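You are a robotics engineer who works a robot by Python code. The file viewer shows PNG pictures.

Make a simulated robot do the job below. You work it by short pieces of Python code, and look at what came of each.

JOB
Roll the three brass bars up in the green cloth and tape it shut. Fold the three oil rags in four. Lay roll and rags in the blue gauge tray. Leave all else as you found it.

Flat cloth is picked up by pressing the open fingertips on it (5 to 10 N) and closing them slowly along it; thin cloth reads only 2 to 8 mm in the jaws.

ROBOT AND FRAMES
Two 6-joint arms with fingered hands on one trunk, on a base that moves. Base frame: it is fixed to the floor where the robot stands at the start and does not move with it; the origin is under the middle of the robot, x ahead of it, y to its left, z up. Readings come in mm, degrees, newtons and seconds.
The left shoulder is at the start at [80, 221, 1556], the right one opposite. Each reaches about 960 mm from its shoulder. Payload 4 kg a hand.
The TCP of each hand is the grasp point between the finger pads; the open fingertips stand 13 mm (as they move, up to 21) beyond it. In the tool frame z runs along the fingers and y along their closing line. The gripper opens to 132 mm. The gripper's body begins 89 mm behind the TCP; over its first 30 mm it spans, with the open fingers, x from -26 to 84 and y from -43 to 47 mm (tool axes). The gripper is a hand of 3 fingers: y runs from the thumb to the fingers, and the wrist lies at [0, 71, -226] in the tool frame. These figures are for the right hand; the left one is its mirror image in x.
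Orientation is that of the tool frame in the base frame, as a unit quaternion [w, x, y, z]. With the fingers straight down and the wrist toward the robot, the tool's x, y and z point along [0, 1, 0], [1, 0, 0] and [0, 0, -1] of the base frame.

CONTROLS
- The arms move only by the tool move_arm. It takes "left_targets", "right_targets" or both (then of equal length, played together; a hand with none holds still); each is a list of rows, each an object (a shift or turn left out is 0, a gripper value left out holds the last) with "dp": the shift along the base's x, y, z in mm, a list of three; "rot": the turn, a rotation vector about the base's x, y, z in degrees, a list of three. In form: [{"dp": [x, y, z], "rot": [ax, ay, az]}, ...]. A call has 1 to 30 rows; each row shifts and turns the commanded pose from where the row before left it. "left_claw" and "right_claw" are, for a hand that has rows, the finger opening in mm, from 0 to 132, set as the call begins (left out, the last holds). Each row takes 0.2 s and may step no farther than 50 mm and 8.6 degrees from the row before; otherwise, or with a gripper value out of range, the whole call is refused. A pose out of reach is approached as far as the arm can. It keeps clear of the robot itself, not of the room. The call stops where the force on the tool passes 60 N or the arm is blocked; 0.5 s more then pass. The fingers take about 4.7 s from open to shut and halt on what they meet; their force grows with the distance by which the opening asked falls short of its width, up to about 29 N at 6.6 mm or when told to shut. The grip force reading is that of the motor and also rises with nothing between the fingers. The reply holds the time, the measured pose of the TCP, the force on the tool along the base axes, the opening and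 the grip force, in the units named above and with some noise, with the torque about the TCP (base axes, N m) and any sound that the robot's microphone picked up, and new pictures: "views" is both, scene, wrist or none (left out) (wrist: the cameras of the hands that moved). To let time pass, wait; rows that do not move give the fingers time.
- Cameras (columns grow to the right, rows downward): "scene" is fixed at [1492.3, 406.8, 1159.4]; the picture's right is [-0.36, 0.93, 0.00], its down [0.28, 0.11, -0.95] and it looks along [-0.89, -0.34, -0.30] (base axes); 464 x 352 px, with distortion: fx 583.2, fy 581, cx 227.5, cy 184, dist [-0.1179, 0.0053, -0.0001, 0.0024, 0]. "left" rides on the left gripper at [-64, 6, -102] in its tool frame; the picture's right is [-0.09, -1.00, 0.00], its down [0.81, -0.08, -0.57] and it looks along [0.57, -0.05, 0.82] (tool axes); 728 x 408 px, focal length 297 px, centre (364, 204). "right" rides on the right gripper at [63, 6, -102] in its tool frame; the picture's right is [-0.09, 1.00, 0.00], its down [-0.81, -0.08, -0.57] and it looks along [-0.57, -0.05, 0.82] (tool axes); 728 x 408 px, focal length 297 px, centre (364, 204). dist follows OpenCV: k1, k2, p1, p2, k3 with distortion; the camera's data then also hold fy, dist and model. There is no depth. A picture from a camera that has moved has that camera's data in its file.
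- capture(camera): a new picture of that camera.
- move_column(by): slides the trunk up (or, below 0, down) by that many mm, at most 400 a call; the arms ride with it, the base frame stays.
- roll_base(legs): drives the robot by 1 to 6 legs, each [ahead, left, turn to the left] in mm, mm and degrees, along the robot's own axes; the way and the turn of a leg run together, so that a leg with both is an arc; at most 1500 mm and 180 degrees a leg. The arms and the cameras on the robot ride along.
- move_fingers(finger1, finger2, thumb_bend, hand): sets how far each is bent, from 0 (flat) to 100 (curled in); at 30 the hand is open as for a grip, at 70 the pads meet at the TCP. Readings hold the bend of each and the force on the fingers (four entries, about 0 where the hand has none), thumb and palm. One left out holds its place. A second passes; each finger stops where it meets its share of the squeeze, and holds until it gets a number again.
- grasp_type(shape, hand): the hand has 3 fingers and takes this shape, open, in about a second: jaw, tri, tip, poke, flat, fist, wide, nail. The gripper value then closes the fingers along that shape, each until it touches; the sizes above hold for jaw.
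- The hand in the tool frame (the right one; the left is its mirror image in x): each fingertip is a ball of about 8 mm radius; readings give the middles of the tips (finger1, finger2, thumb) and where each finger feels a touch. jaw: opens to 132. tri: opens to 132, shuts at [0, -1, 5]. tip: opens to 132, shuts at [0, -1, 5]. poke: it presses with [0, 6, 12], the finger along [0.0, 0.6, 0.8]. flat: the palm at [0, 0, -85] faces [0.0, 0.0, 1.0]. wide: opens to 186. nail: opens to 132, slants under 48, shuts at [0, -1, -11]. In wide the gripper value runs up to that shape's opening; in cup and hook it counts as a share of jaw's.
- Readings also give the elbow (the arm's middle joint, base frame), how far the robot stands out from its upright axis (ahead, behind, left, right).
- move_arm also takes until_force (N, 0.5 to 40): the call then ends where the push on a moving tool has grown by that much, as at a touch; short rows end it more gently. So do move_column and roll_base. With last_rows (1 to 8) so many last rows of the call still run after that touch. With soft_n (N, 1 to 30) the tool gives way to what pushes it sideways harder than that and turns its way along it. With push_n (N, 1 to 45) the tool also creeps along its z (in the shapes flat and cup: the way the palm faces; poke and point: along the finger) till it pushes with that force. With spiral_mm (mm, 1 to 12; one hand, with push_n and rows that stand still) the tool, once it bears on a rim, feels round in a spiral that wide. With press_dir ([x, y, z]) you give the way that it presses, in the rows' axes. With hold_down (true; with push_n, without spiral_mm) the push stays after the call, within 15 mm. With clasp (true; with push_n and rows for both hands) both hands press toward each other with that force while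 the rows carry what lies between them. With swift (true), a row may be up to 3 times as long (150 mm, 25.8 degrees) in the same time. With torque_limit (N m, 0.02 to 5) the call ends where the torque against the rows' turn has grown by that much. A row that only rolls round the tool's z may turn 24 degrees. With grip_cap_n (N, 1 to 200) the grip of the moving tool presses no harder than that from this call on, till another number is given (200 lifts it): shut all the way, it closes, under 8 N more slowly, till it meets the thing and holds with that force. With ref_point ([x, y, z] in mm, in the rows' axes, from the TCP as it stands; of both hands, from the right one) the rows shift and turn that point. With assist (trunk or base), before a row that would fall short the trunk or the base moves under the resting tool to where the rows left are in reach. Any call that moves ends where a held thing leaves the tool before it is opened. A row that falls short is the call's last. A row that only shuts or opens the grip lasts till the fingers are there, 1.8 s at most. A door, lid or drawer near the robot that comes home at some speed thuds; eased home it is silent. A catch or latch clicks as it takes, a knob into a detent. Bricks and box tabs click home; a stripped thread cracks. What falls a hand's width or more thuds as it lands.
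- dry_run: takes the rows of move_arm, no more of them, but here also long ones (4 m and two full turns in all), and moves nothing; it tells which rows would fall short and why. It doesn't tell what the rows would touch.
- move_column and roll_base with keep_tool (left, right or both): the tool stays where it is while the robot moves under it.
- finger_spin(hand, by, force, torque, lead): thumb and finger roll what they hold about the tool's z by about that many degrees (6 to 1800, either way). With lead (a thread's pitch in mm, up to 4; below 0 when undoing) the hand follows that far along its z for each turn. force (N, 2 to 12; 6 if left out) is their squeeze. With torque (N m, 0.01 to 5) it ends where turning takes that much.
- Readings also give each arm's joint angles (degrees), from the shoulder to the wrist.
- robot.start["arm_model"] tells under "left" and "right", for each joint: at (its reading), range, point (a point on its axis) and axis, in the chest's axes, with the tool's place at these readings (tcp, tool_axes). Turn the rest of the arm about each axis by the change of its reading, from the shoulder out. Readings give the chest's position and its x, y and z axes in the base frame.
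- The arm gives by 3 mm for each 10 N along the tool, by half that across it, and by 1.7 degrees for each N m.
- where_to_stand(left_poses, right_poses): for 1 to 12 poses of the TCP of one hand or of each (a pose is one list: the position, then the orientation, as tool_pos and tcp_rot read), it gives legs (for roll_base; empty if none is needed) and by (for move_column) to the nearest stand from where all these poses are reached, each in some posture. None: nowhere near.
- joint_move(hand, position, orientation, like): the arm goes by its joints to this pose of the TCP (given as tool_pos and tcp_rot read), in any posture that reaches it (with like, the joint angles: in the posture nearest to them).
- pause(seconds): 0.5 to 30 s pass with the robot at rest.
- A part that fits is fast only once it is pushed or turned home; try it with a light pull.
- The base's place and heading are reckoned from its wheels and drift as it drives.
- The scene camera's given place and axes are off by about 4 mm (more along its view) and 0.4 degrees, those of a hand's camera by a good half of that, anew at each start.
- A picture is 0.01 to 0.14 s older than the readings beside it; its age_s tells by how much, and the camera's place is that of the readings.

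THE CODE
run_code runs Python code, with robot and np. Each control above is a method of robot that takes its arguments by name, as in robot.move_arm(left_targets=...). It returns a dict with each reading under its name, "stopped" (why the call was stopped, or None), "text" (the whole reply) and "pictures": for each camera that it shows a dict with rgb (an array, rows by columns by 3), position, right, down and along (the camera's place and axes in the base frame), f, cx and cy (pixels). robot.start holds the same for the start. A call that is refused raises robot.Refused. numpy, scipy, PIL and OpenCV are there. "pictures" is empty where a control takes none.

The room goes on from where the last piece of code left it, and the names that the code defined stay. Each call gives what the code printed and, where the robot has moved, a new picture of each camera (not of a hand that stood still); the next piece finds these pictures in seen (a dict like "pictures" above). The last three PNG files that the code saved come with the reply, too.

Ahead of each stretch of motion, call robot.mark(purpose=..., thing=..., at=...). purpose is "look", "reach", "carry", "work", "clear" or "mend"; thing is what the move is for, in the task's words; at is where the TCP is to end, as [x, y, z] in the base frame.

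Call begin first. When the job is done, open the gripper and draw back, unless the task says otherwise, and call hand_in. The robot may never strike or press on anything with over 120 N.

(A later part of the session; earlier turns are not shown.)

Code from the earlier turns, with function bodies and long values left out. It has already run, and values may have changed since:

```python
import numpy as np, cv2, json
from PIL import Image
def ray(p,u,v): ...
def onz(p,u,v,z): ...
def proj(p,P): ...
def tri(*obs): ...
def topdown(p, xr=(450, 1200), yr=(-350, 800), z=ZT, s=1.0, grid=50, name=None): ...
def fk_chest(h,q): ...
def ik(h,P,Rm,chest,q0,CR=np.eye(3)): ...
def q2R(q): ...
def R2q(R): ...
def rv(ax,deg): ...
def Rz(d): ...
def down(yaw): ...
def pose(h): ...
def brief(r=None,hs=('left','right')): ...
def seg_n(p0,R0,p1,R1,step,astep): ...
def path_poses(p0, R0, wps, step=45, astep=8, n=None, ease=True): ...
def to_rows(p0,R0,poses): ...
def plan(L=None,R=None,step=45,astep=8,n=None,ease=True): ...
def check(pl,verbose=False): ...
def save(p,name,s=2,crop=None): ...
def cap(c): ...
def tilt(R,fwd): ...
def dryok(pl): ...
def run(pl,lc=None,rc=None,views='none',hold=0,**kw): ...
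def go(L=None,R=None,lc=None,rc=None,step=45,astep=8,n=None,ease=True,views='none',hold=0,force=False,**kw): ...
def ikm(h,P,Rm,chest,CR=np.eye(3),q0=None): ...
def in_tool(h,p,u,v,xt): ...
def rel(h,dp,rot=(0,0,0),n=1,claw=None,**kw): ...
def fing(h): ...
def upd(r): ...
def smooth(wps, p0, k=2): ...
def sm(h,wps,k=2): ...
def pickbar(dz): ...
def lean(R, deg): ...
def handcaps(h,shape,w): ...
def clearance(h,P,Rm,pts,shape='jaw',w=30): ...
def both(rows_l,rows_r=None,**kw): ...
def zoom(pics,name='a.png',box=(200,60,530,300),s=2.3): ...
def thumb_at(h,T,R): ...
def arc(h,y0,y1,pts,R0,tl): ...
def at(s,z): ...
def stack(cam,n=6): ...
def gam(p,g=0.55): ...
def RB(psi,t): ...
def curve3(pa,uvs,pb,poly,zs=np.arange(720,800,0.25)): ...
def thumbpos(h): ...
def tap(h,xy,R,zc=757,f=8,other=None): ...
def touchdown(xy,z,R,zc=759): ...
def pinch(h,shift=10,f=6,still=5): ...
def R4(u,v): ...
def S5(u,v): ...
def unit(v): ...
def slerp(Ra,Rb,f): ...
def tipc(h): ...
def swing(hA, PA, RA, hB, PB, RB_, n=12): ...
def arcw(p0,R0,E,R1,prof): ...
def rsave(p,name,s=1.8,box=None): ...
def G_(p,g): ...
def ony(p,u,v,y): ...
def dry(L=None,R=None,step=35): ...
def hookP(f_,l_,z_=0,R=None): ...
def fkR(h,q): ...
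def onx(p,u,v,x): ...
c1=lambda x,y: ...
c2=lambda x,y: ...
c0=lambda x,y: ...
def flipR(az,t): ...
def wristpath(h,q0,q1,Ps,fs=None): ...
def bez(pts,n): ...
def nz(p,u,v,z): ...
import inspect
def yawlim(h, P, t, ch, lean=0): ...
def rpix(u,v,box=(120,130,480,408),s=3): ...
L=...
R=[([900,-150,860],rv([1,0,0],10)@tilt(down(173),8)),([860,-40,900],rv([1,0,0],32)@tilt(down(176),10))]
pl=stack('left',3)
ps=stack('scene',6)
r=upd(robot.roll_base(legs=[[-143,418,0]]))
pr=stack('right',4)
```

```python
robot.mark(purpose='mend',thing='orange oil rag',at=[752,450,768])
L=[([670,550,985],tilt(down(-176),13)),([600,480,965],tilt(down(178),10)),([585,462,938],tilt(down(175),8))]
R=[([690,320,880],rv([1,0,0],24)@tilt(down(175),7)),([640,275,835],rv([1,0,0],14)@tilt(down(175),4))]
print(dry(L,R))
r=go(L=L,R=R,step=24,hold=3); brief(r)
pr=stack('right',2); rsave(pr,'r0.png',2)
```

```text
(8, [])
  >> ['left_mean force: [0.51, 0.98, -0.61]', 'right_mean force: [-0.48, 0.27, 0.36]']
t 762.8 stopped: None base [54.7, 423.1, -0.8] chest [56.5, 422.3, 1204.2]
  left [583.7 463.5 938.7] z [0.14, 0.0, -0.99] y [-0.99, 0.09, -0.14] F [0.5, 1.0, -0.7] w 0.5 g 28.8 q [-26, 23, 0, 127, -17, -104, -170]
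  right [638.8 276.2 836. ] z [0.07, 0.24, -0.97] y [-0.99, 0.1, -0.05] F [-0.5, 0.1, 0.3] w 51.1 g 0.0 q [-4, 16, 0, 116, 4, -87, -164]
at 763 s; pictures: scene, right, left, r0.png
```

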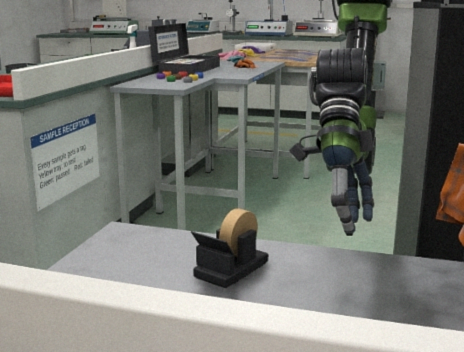

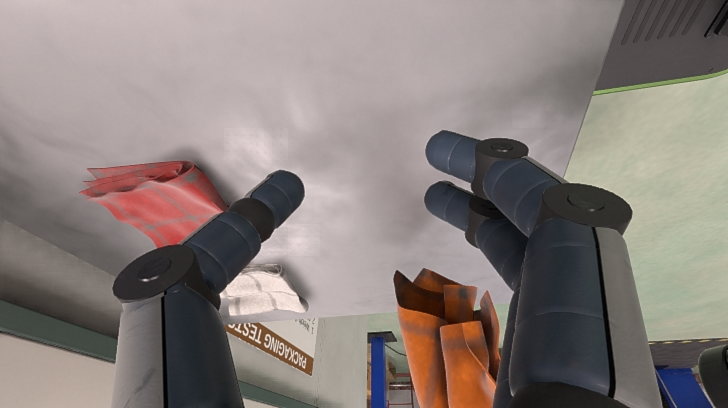

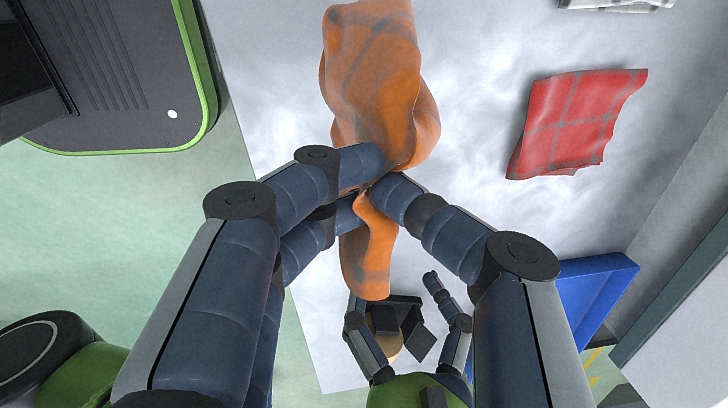

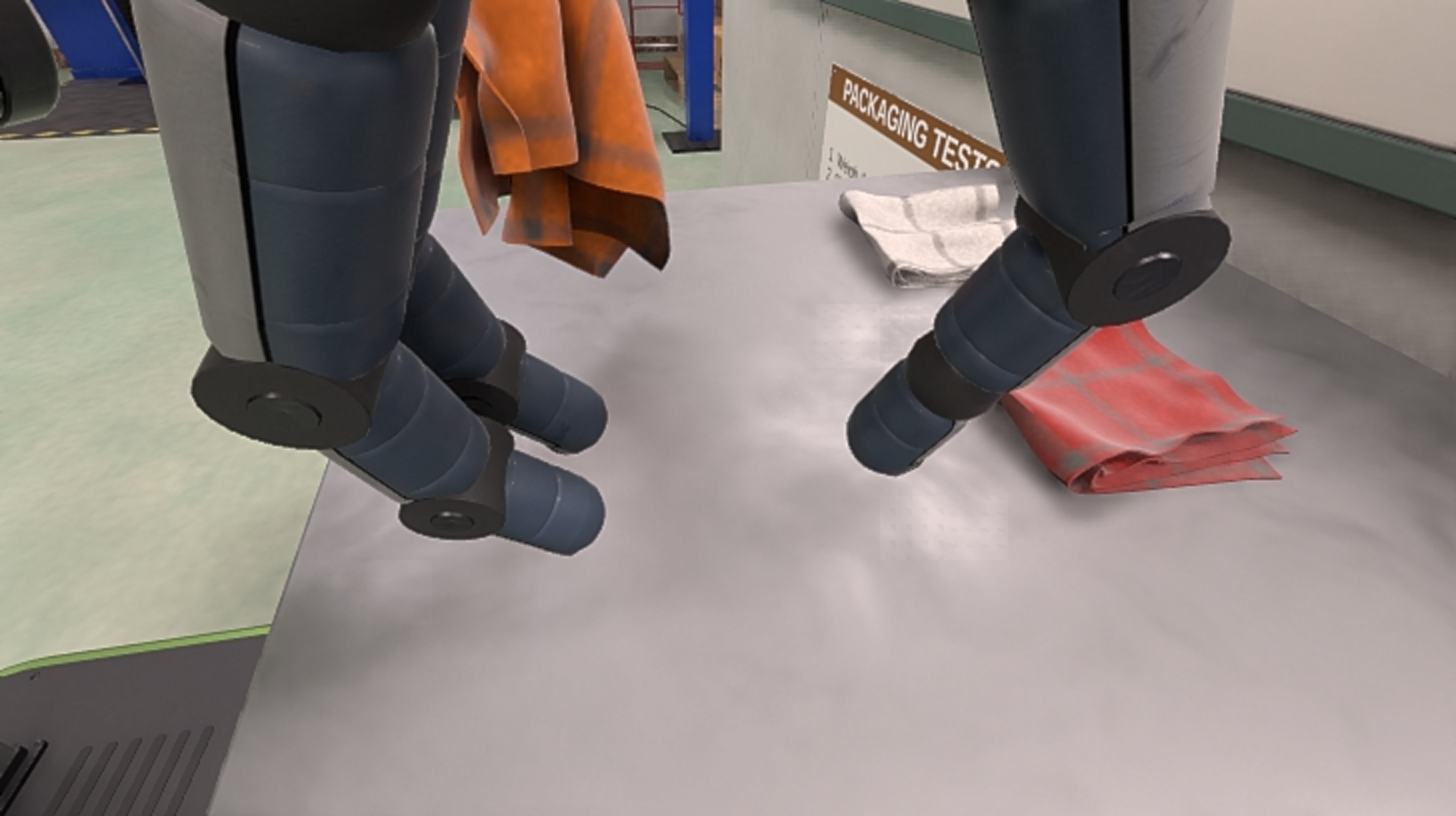

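```python
L=[([594,463,912],tilt(down(175),7)),([630,462,876],tilt(down(175),5)),([695,459,820],tilt(down(175),2)),([760,455,768],tilt(down(175),0))]
r=go(L=L,step=16,hold=2); brief(r,['left'])
pl=stack('left',3); pr=stack('right',3); rsave(pr,'r0.png',2); save(pl,'l.png',2)
```

```text
>> ['left_mean force: [0.23, 0.66, -0.4]', 'right_mean force: [-0.49, 0.19, 0.45]']
t 768.0 stopped: None base [54.7, 423.1, -0.8] chest [57.0, 422.2, 1204.2]
  left [760.4 455.1 767.3] z [0.0, -0.01, -1.0] y [-1.0, 0.09, -0.0] F [0.0, 0.7, -0.3] w 0.5 g 28.8 q [-18, 35, 0, 75, -9, -70, -167]
at 768 s; pictures: scene, left, r0.png, l.png
```

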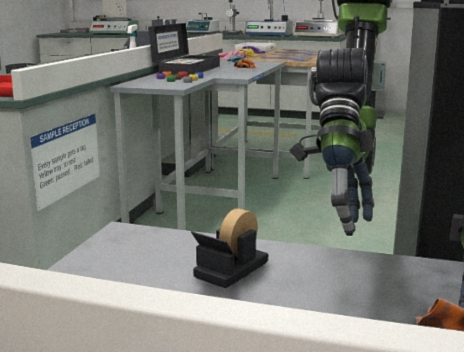

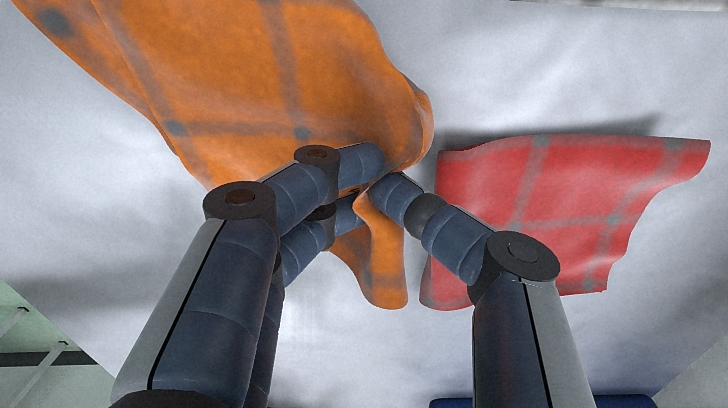

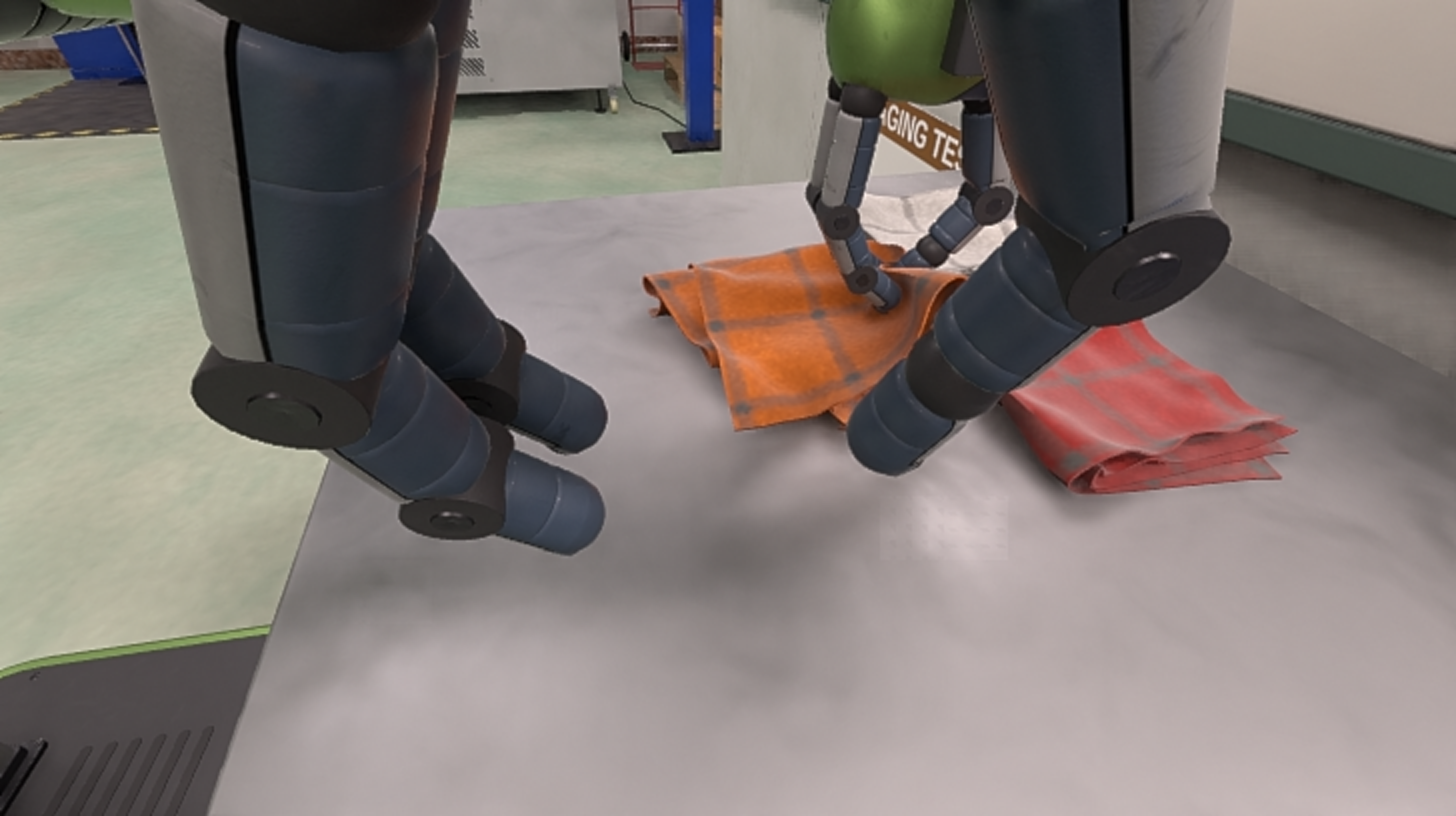

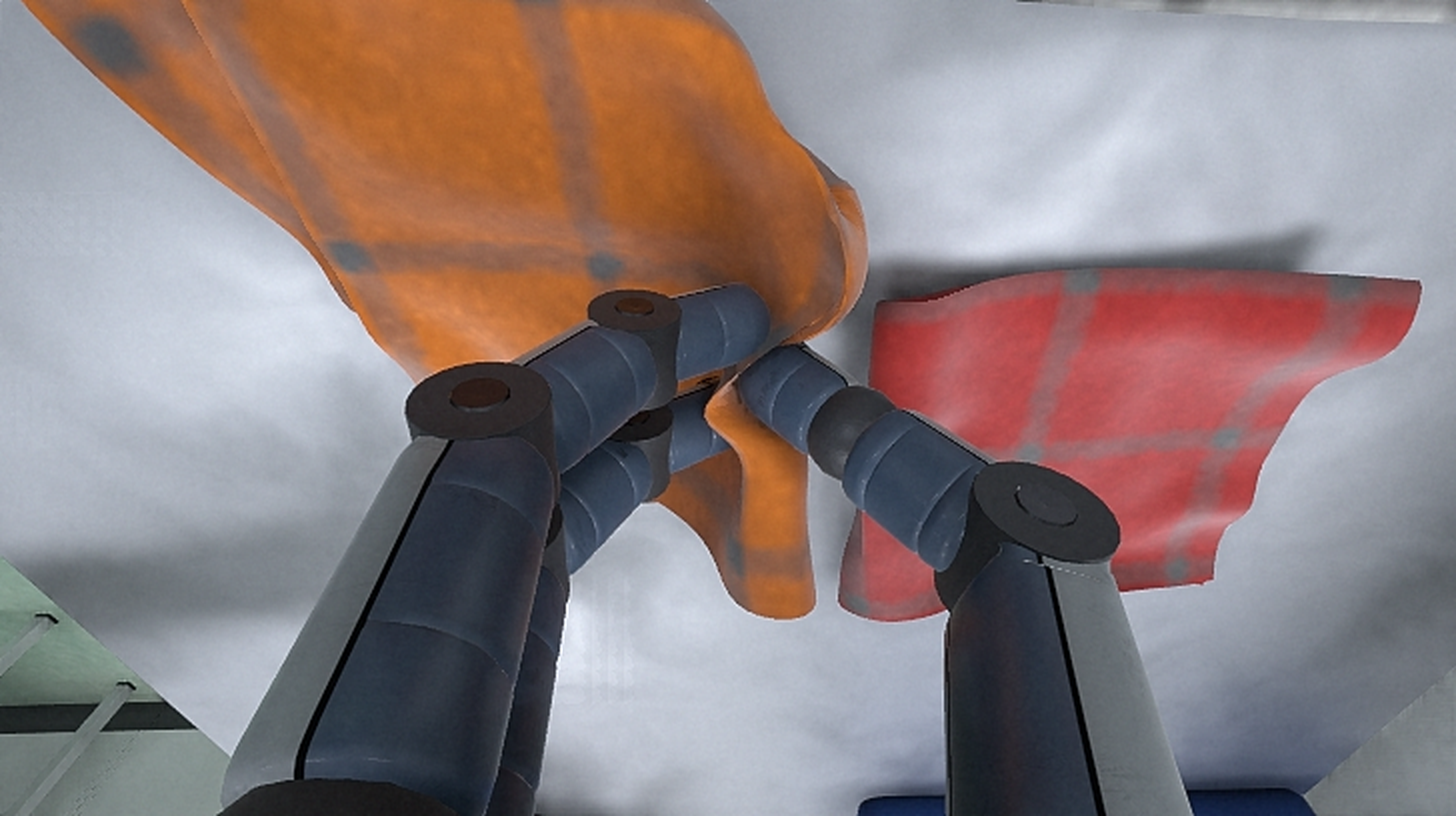

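```python
r=rel('left',[-9,0,-12],n=4,claw=56)
L=[([745,462,785],down(176)),([715,495,810],down(178)),([640,545,812],down(-177))]
R=[([645,320,825],rv([1,0,0],8)@tilt(down(177),2)),([648,375,800],down(180))]
r=go(L=L,R=R,lc=56,rc=44,step=24,hold=2); brief(r)
pl=stack('left',3); pr=stack('right',3); save(pr,'r.png',2); save(pl,'l.png',2)
a=topdown(pl,(560,820),(340,620),z=726,s=3,grid=20); b=topdown(pr,(560,820),(340,620),z=726,s=3,grid=20)
Image.fromarray(np.hstack([a,b])).save('td.png')
```

```text
>> ['left_mean force: [0.29, 0.42, -0.16]', 'right_mean force: [0.2, 0.07, 0.72]']
t 771.7 stopped: None base [54.7, 423.1, -0.8] chest [56.7, 422.9, 1204.2]
  left [640.  545.9 812. ] z [0.0, 0.0, -1.0] y [-1.0, -0.05, -0.0] F [0.6, 0.0, 0.0] w 56.5 g 0.1 q [-13, 18, 0, 110, -10, -89, -168]
  right [648.3 375.8 799.2] z [0.0, -0.0, -1.0] y [-1.0, -0.0, 0.0] F [0.1, 0.1, 0.9] w 43.7 g 0.0 q [-22, 21, 0, 102, -14, -86, -162]
at 772 s; pictures: scene, right, left, r.png, l.png, td.png
```

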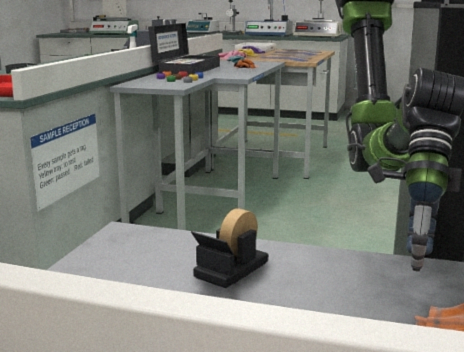

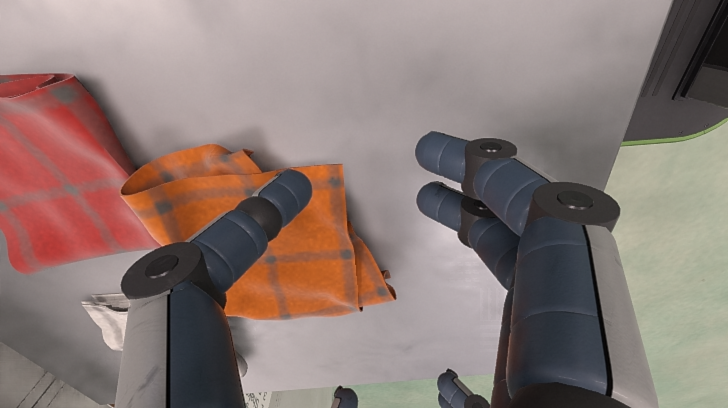

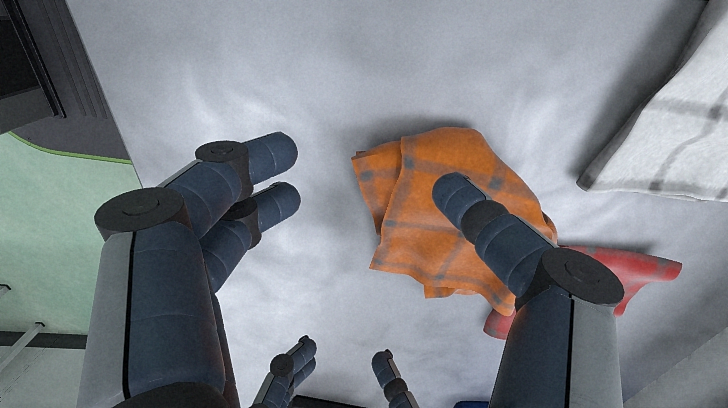

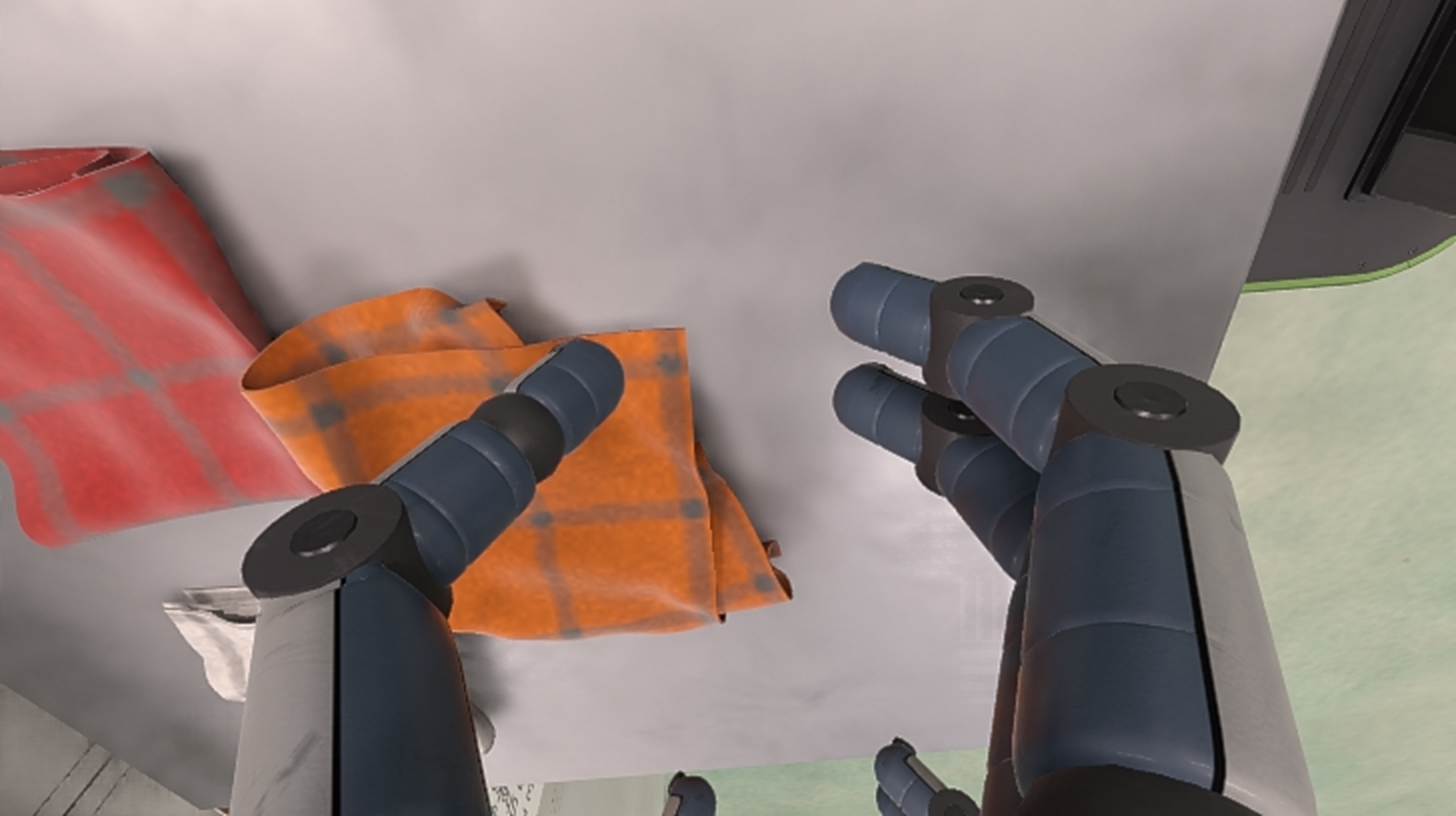

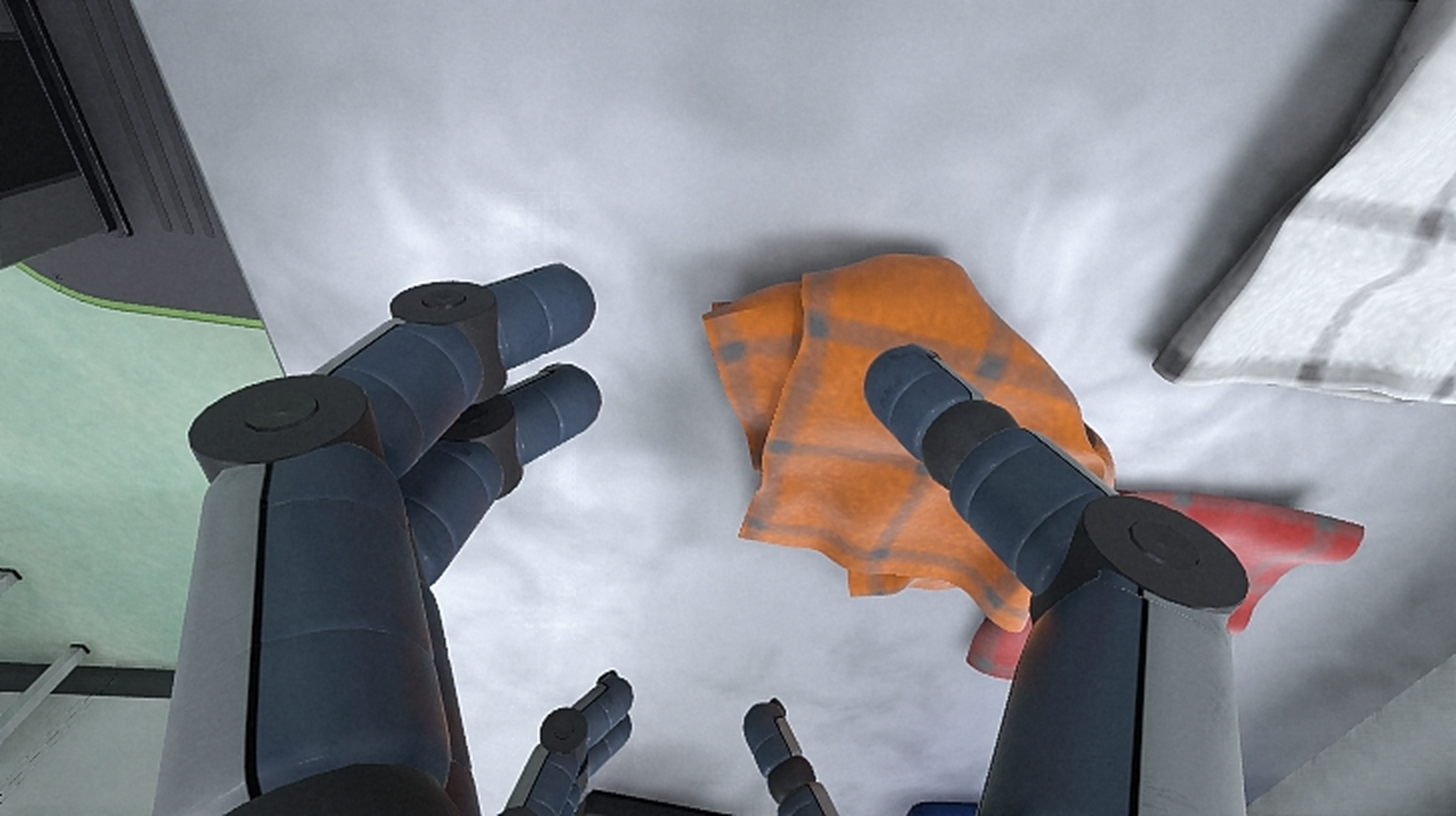

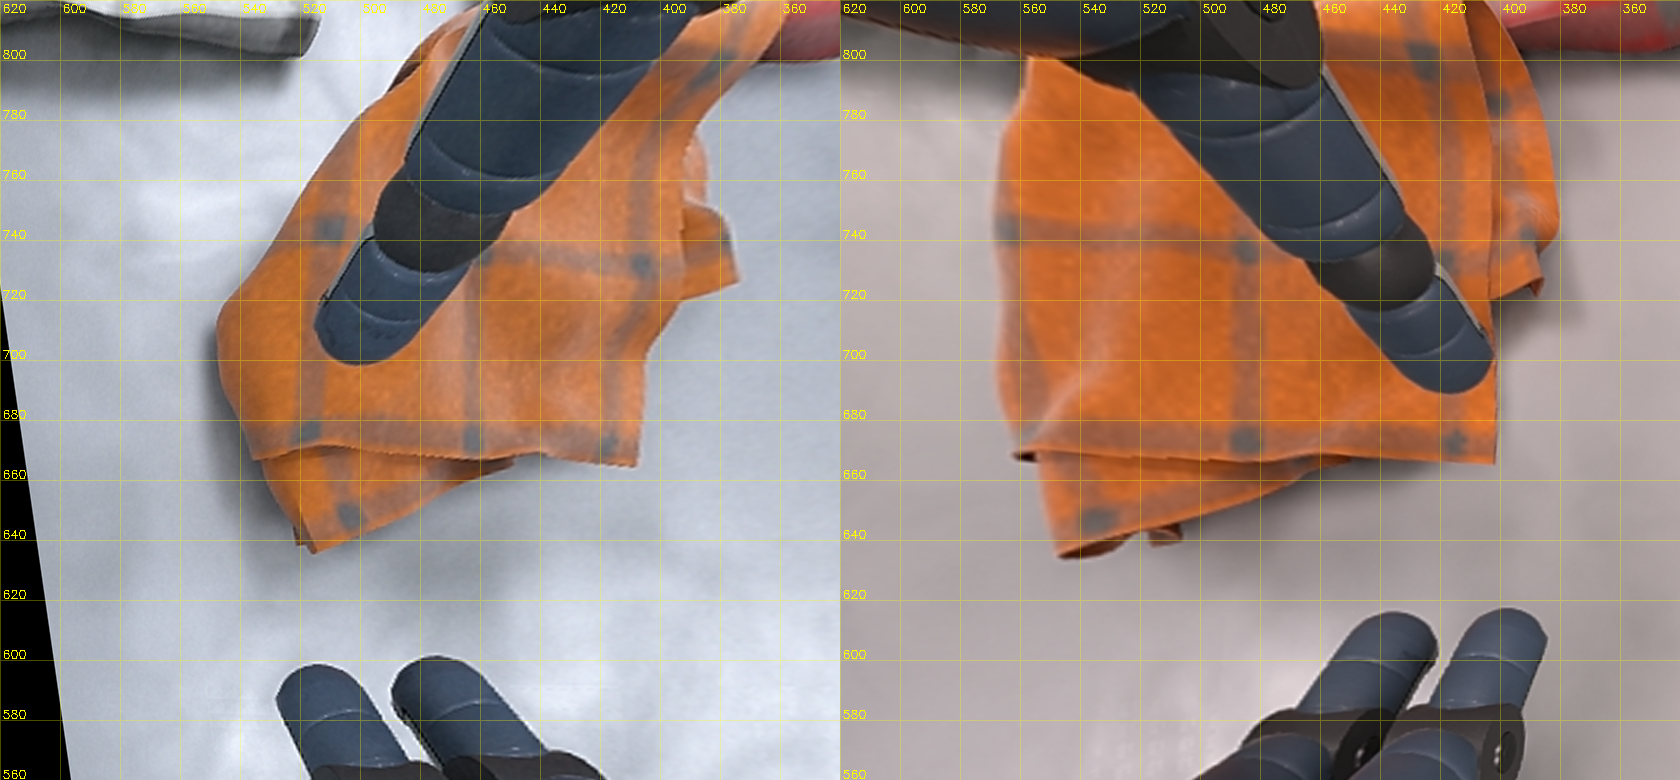

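```python
robot.mark(purpose='mend',thing='orange oil rag',at=[688,411,737])
L=[([655,500,812],down(-160)),([678,440,795],down(-122)),([688,411,762],down(-102))]
R=[([680,310,815],rv([1,0,0],6)@down(176)),([730,225,830],rv([1,0,0],14)@tilt(down(170),3))]
print(dry(L,R))
r=go(L=L,R=R,lc=26,rc=26,step=24,hold=1); brief(r)
pl=stack('left',3); pr=stack('right',3); save(pr,'r.png',2); save(pl,'l.png',2)
a=topdown(pl,(620,820),(340,520),z=724,s=4,grid=20); b=topdown(pr,(620,820),(340,520),z=724,s=4,grid=20)
Image.fromarray(np.hstack([a,b])).save('td.png')
```

```text
(11, [])
t 774.5 stopped: None base [54.7, 423.1, -0.8] chest [57.3, 421.7, 1204.2]
  left [687.8 410.  761.9] z [-0.01, -0.0, -1.0] y [-0.2, -0.98, 0.0] F [0.3, 0.3, -0.2] w 24.8 g 0.0 q [-29, 41, 0, 63, -41, -112, -86]
  right [730.  223.1 830.1] z [0.05, 0.24, -0.97] y [-0.98, 0.18, -0.01] F [-0.8, 0.0, 0.4] w 26.1 g 0.0 q [2, 28, 0, 96, 6, -82, -165]
at 774 s; pictures: scene, right, left, r.png, l.png, td.png
```

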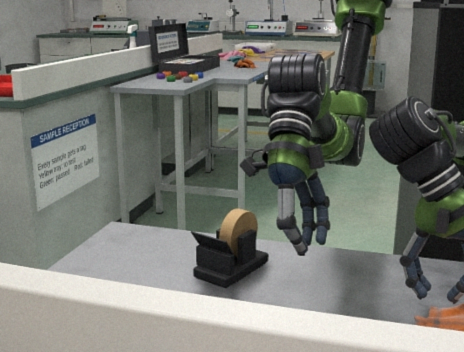

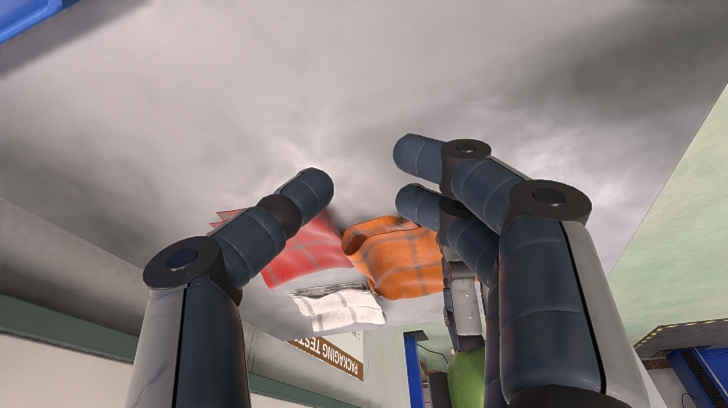

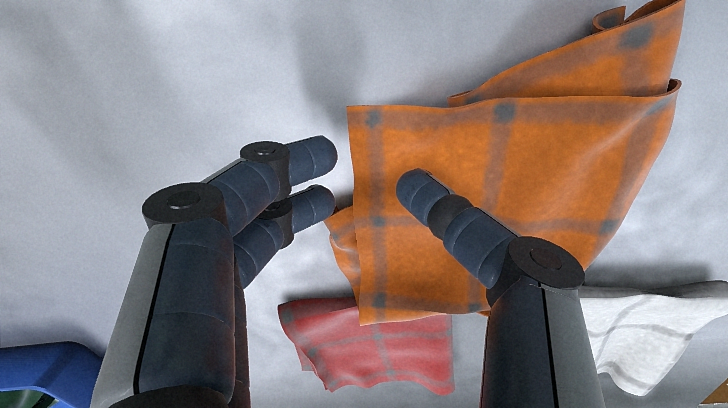

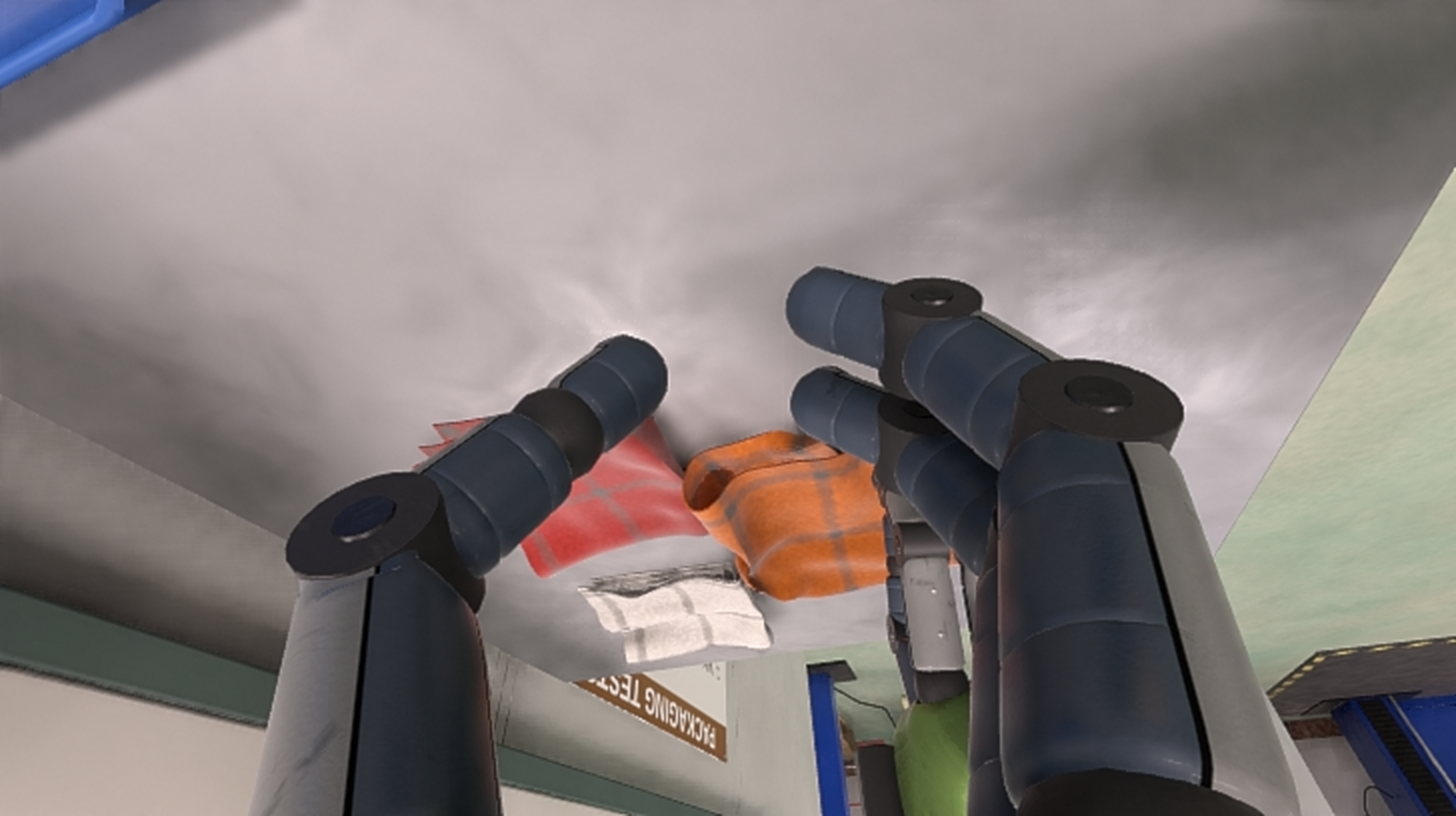

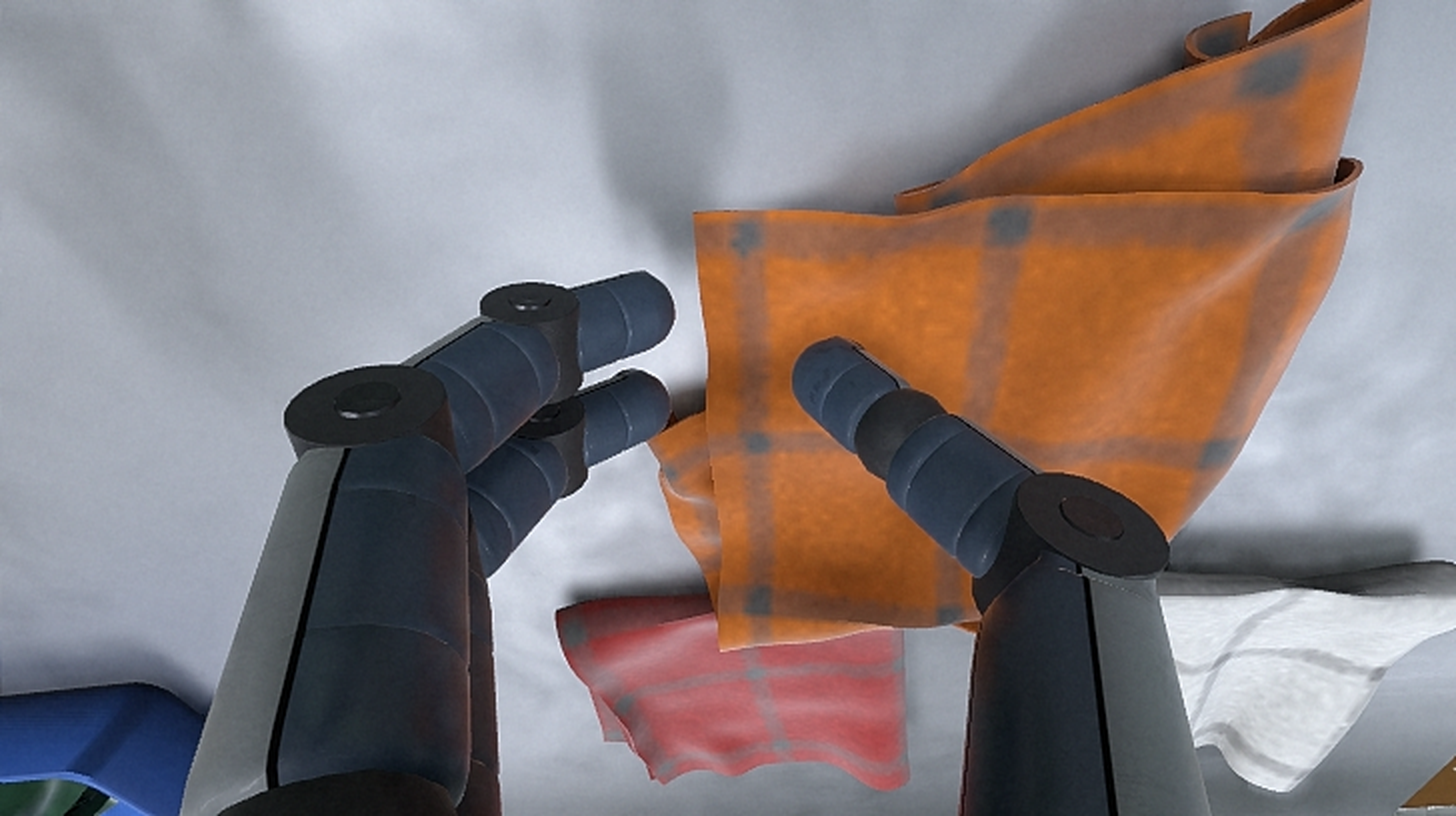

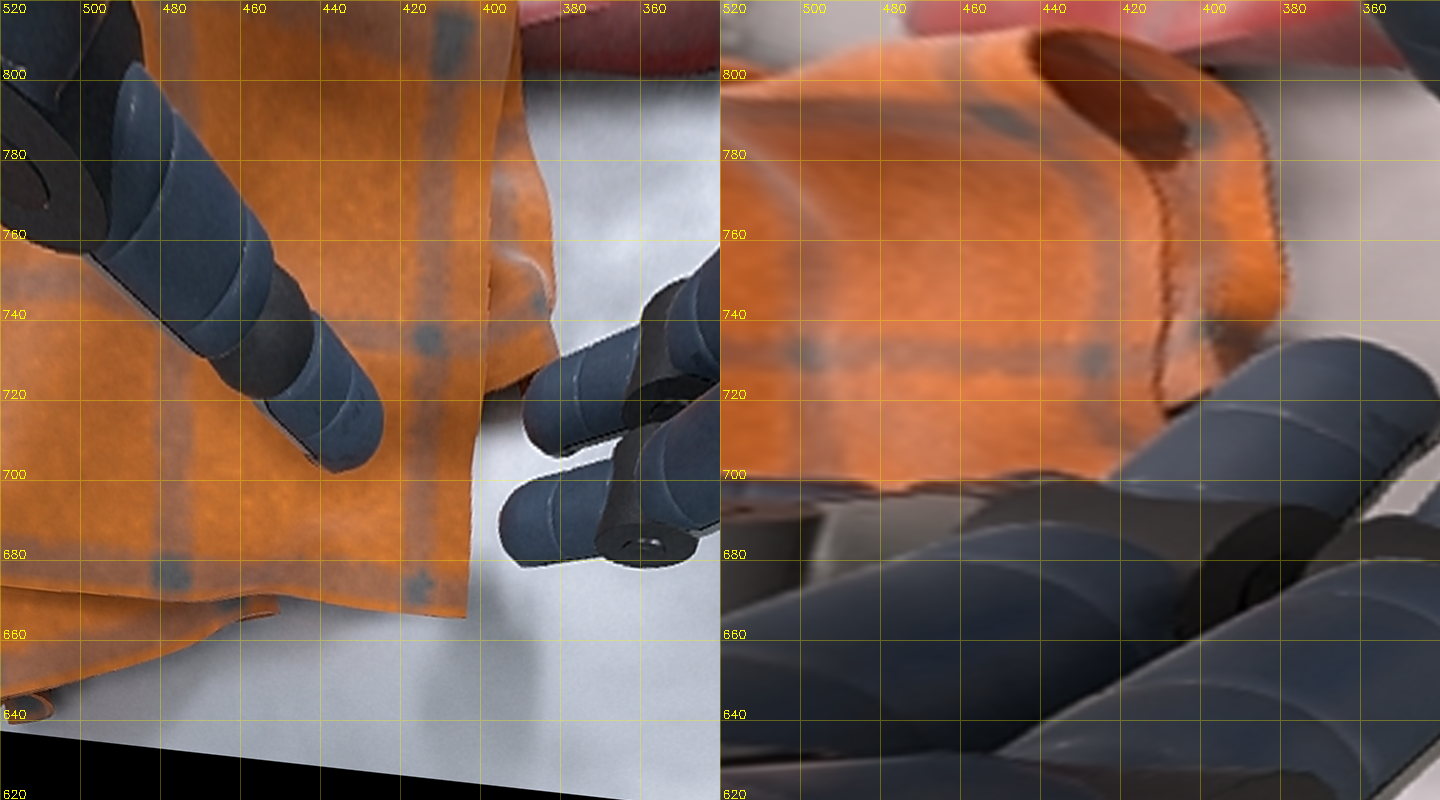

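```python
r=go(L=[([684.5,408,739],down(-103))],n=3); brief(r,['left'])
pinch('left',shift=6,f=7,still=5)
pl=stack('left',2); save(pl,'l.png',2)
```

```text
t 775.5 stopped: None base [54.7, 423.1, -0.8] chest [57.4, 421.8, 1204.2]
  left [684.6 407.4 739.2] z [0.0, -0.0, -1.0] y [-0.23, -0.97, 0.0] F [0.3, 0.7, 0.0] w 24.8 g 0.0 q [-29, 39, 0, 62, -40, -109, -84]
  pressed [685.2 407.7 734.3] [-1.1, 1.3, 10.8]
t 778.4 stopped: None base [54.7, 423.1, -0.8] chest [56.7, 421.7, 1204.2]
  left [686.7 414.  734.2] z [0.01, -0.0, -1.0] y [-0.22, -0.97, -0.0] F [0.1, 0.6, 6.2] w 0.0 g 28.6 q [-29, 39, 0, 62, -41, -108, -84]
   tips [[-11.8, 5.7, 5.4], [12.0, 0.8, 3.9], [0.2, -6.8, 2.8]] ff [3.4, 0.0, 0.0, 0.0, 0.0, 0.0] touch [[-13.2, 2.5, 14.1], None, None] T [-0.04, 0.05, 0.01]
at 779 s; pictures: scene, left, l.png
```

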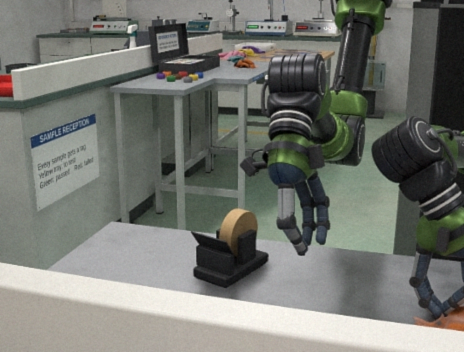

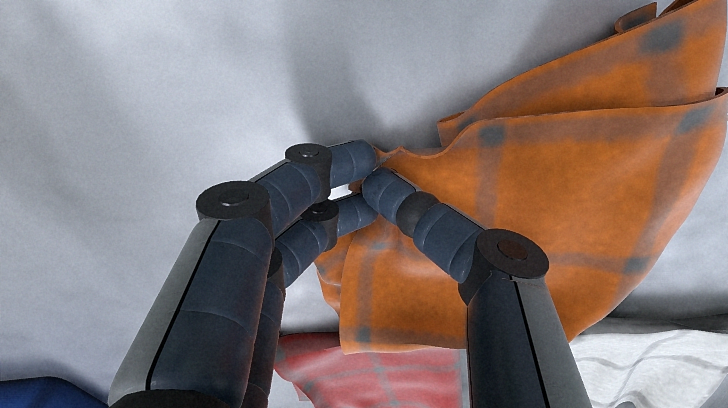

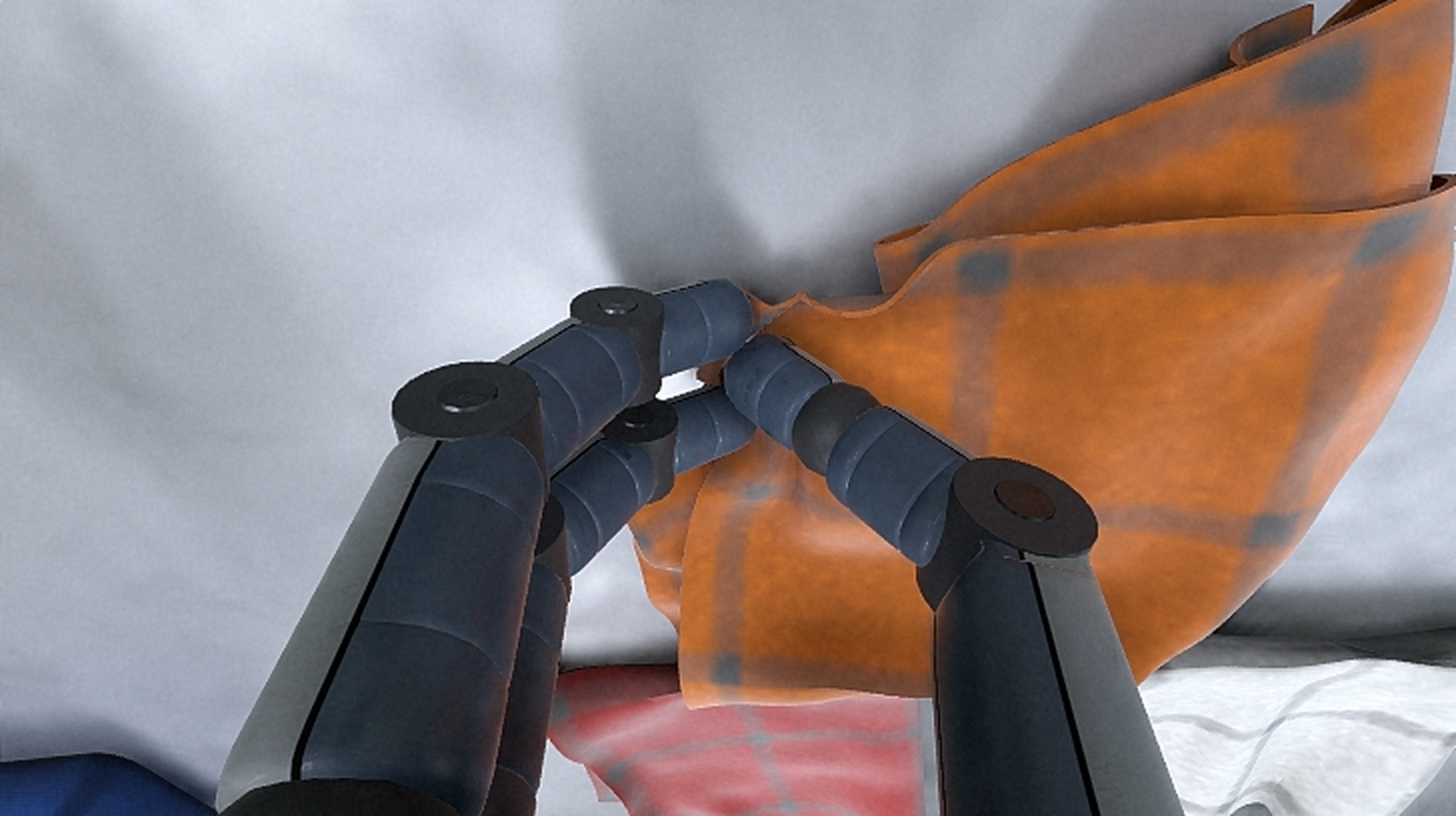

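```python
r=go(L=[([690,422,760],down(-108)),([698,445,785],down(-122))],step=14,hold=1); brief(r,['left']); fing('left')
pl=stack('left',3); save(pl,'l.png',2); pr=stack('right',3); rsave(pr,'r.png',5,(320,190,520,400))
```

```text
t 780.3 stopped: None base [54.7, 423.1, -0.8] chest [57.4, 421.8, 1204.2]
  left [697.4 444.3 782.7] z [-0.0, -0.0, -1.0] y [-0.53, -0.85, 0.0] F [-0.1, 0.2, -0.4] w 0.0 g 29.1 q [-26, 36, 0, 76, -41, -103, -108]
   tips [[-11.8, 5.7, 5.4], [12.6, 0.2, 4.8], [0.2, -6.8, 2.8]] ff [0.1, 0.0, 0.0, 0.0, 0.1, 0.0] touch None T [-0.04, -0.01, 0.0]
at 780 s; pictures: scene, left, l.png, r.png
```

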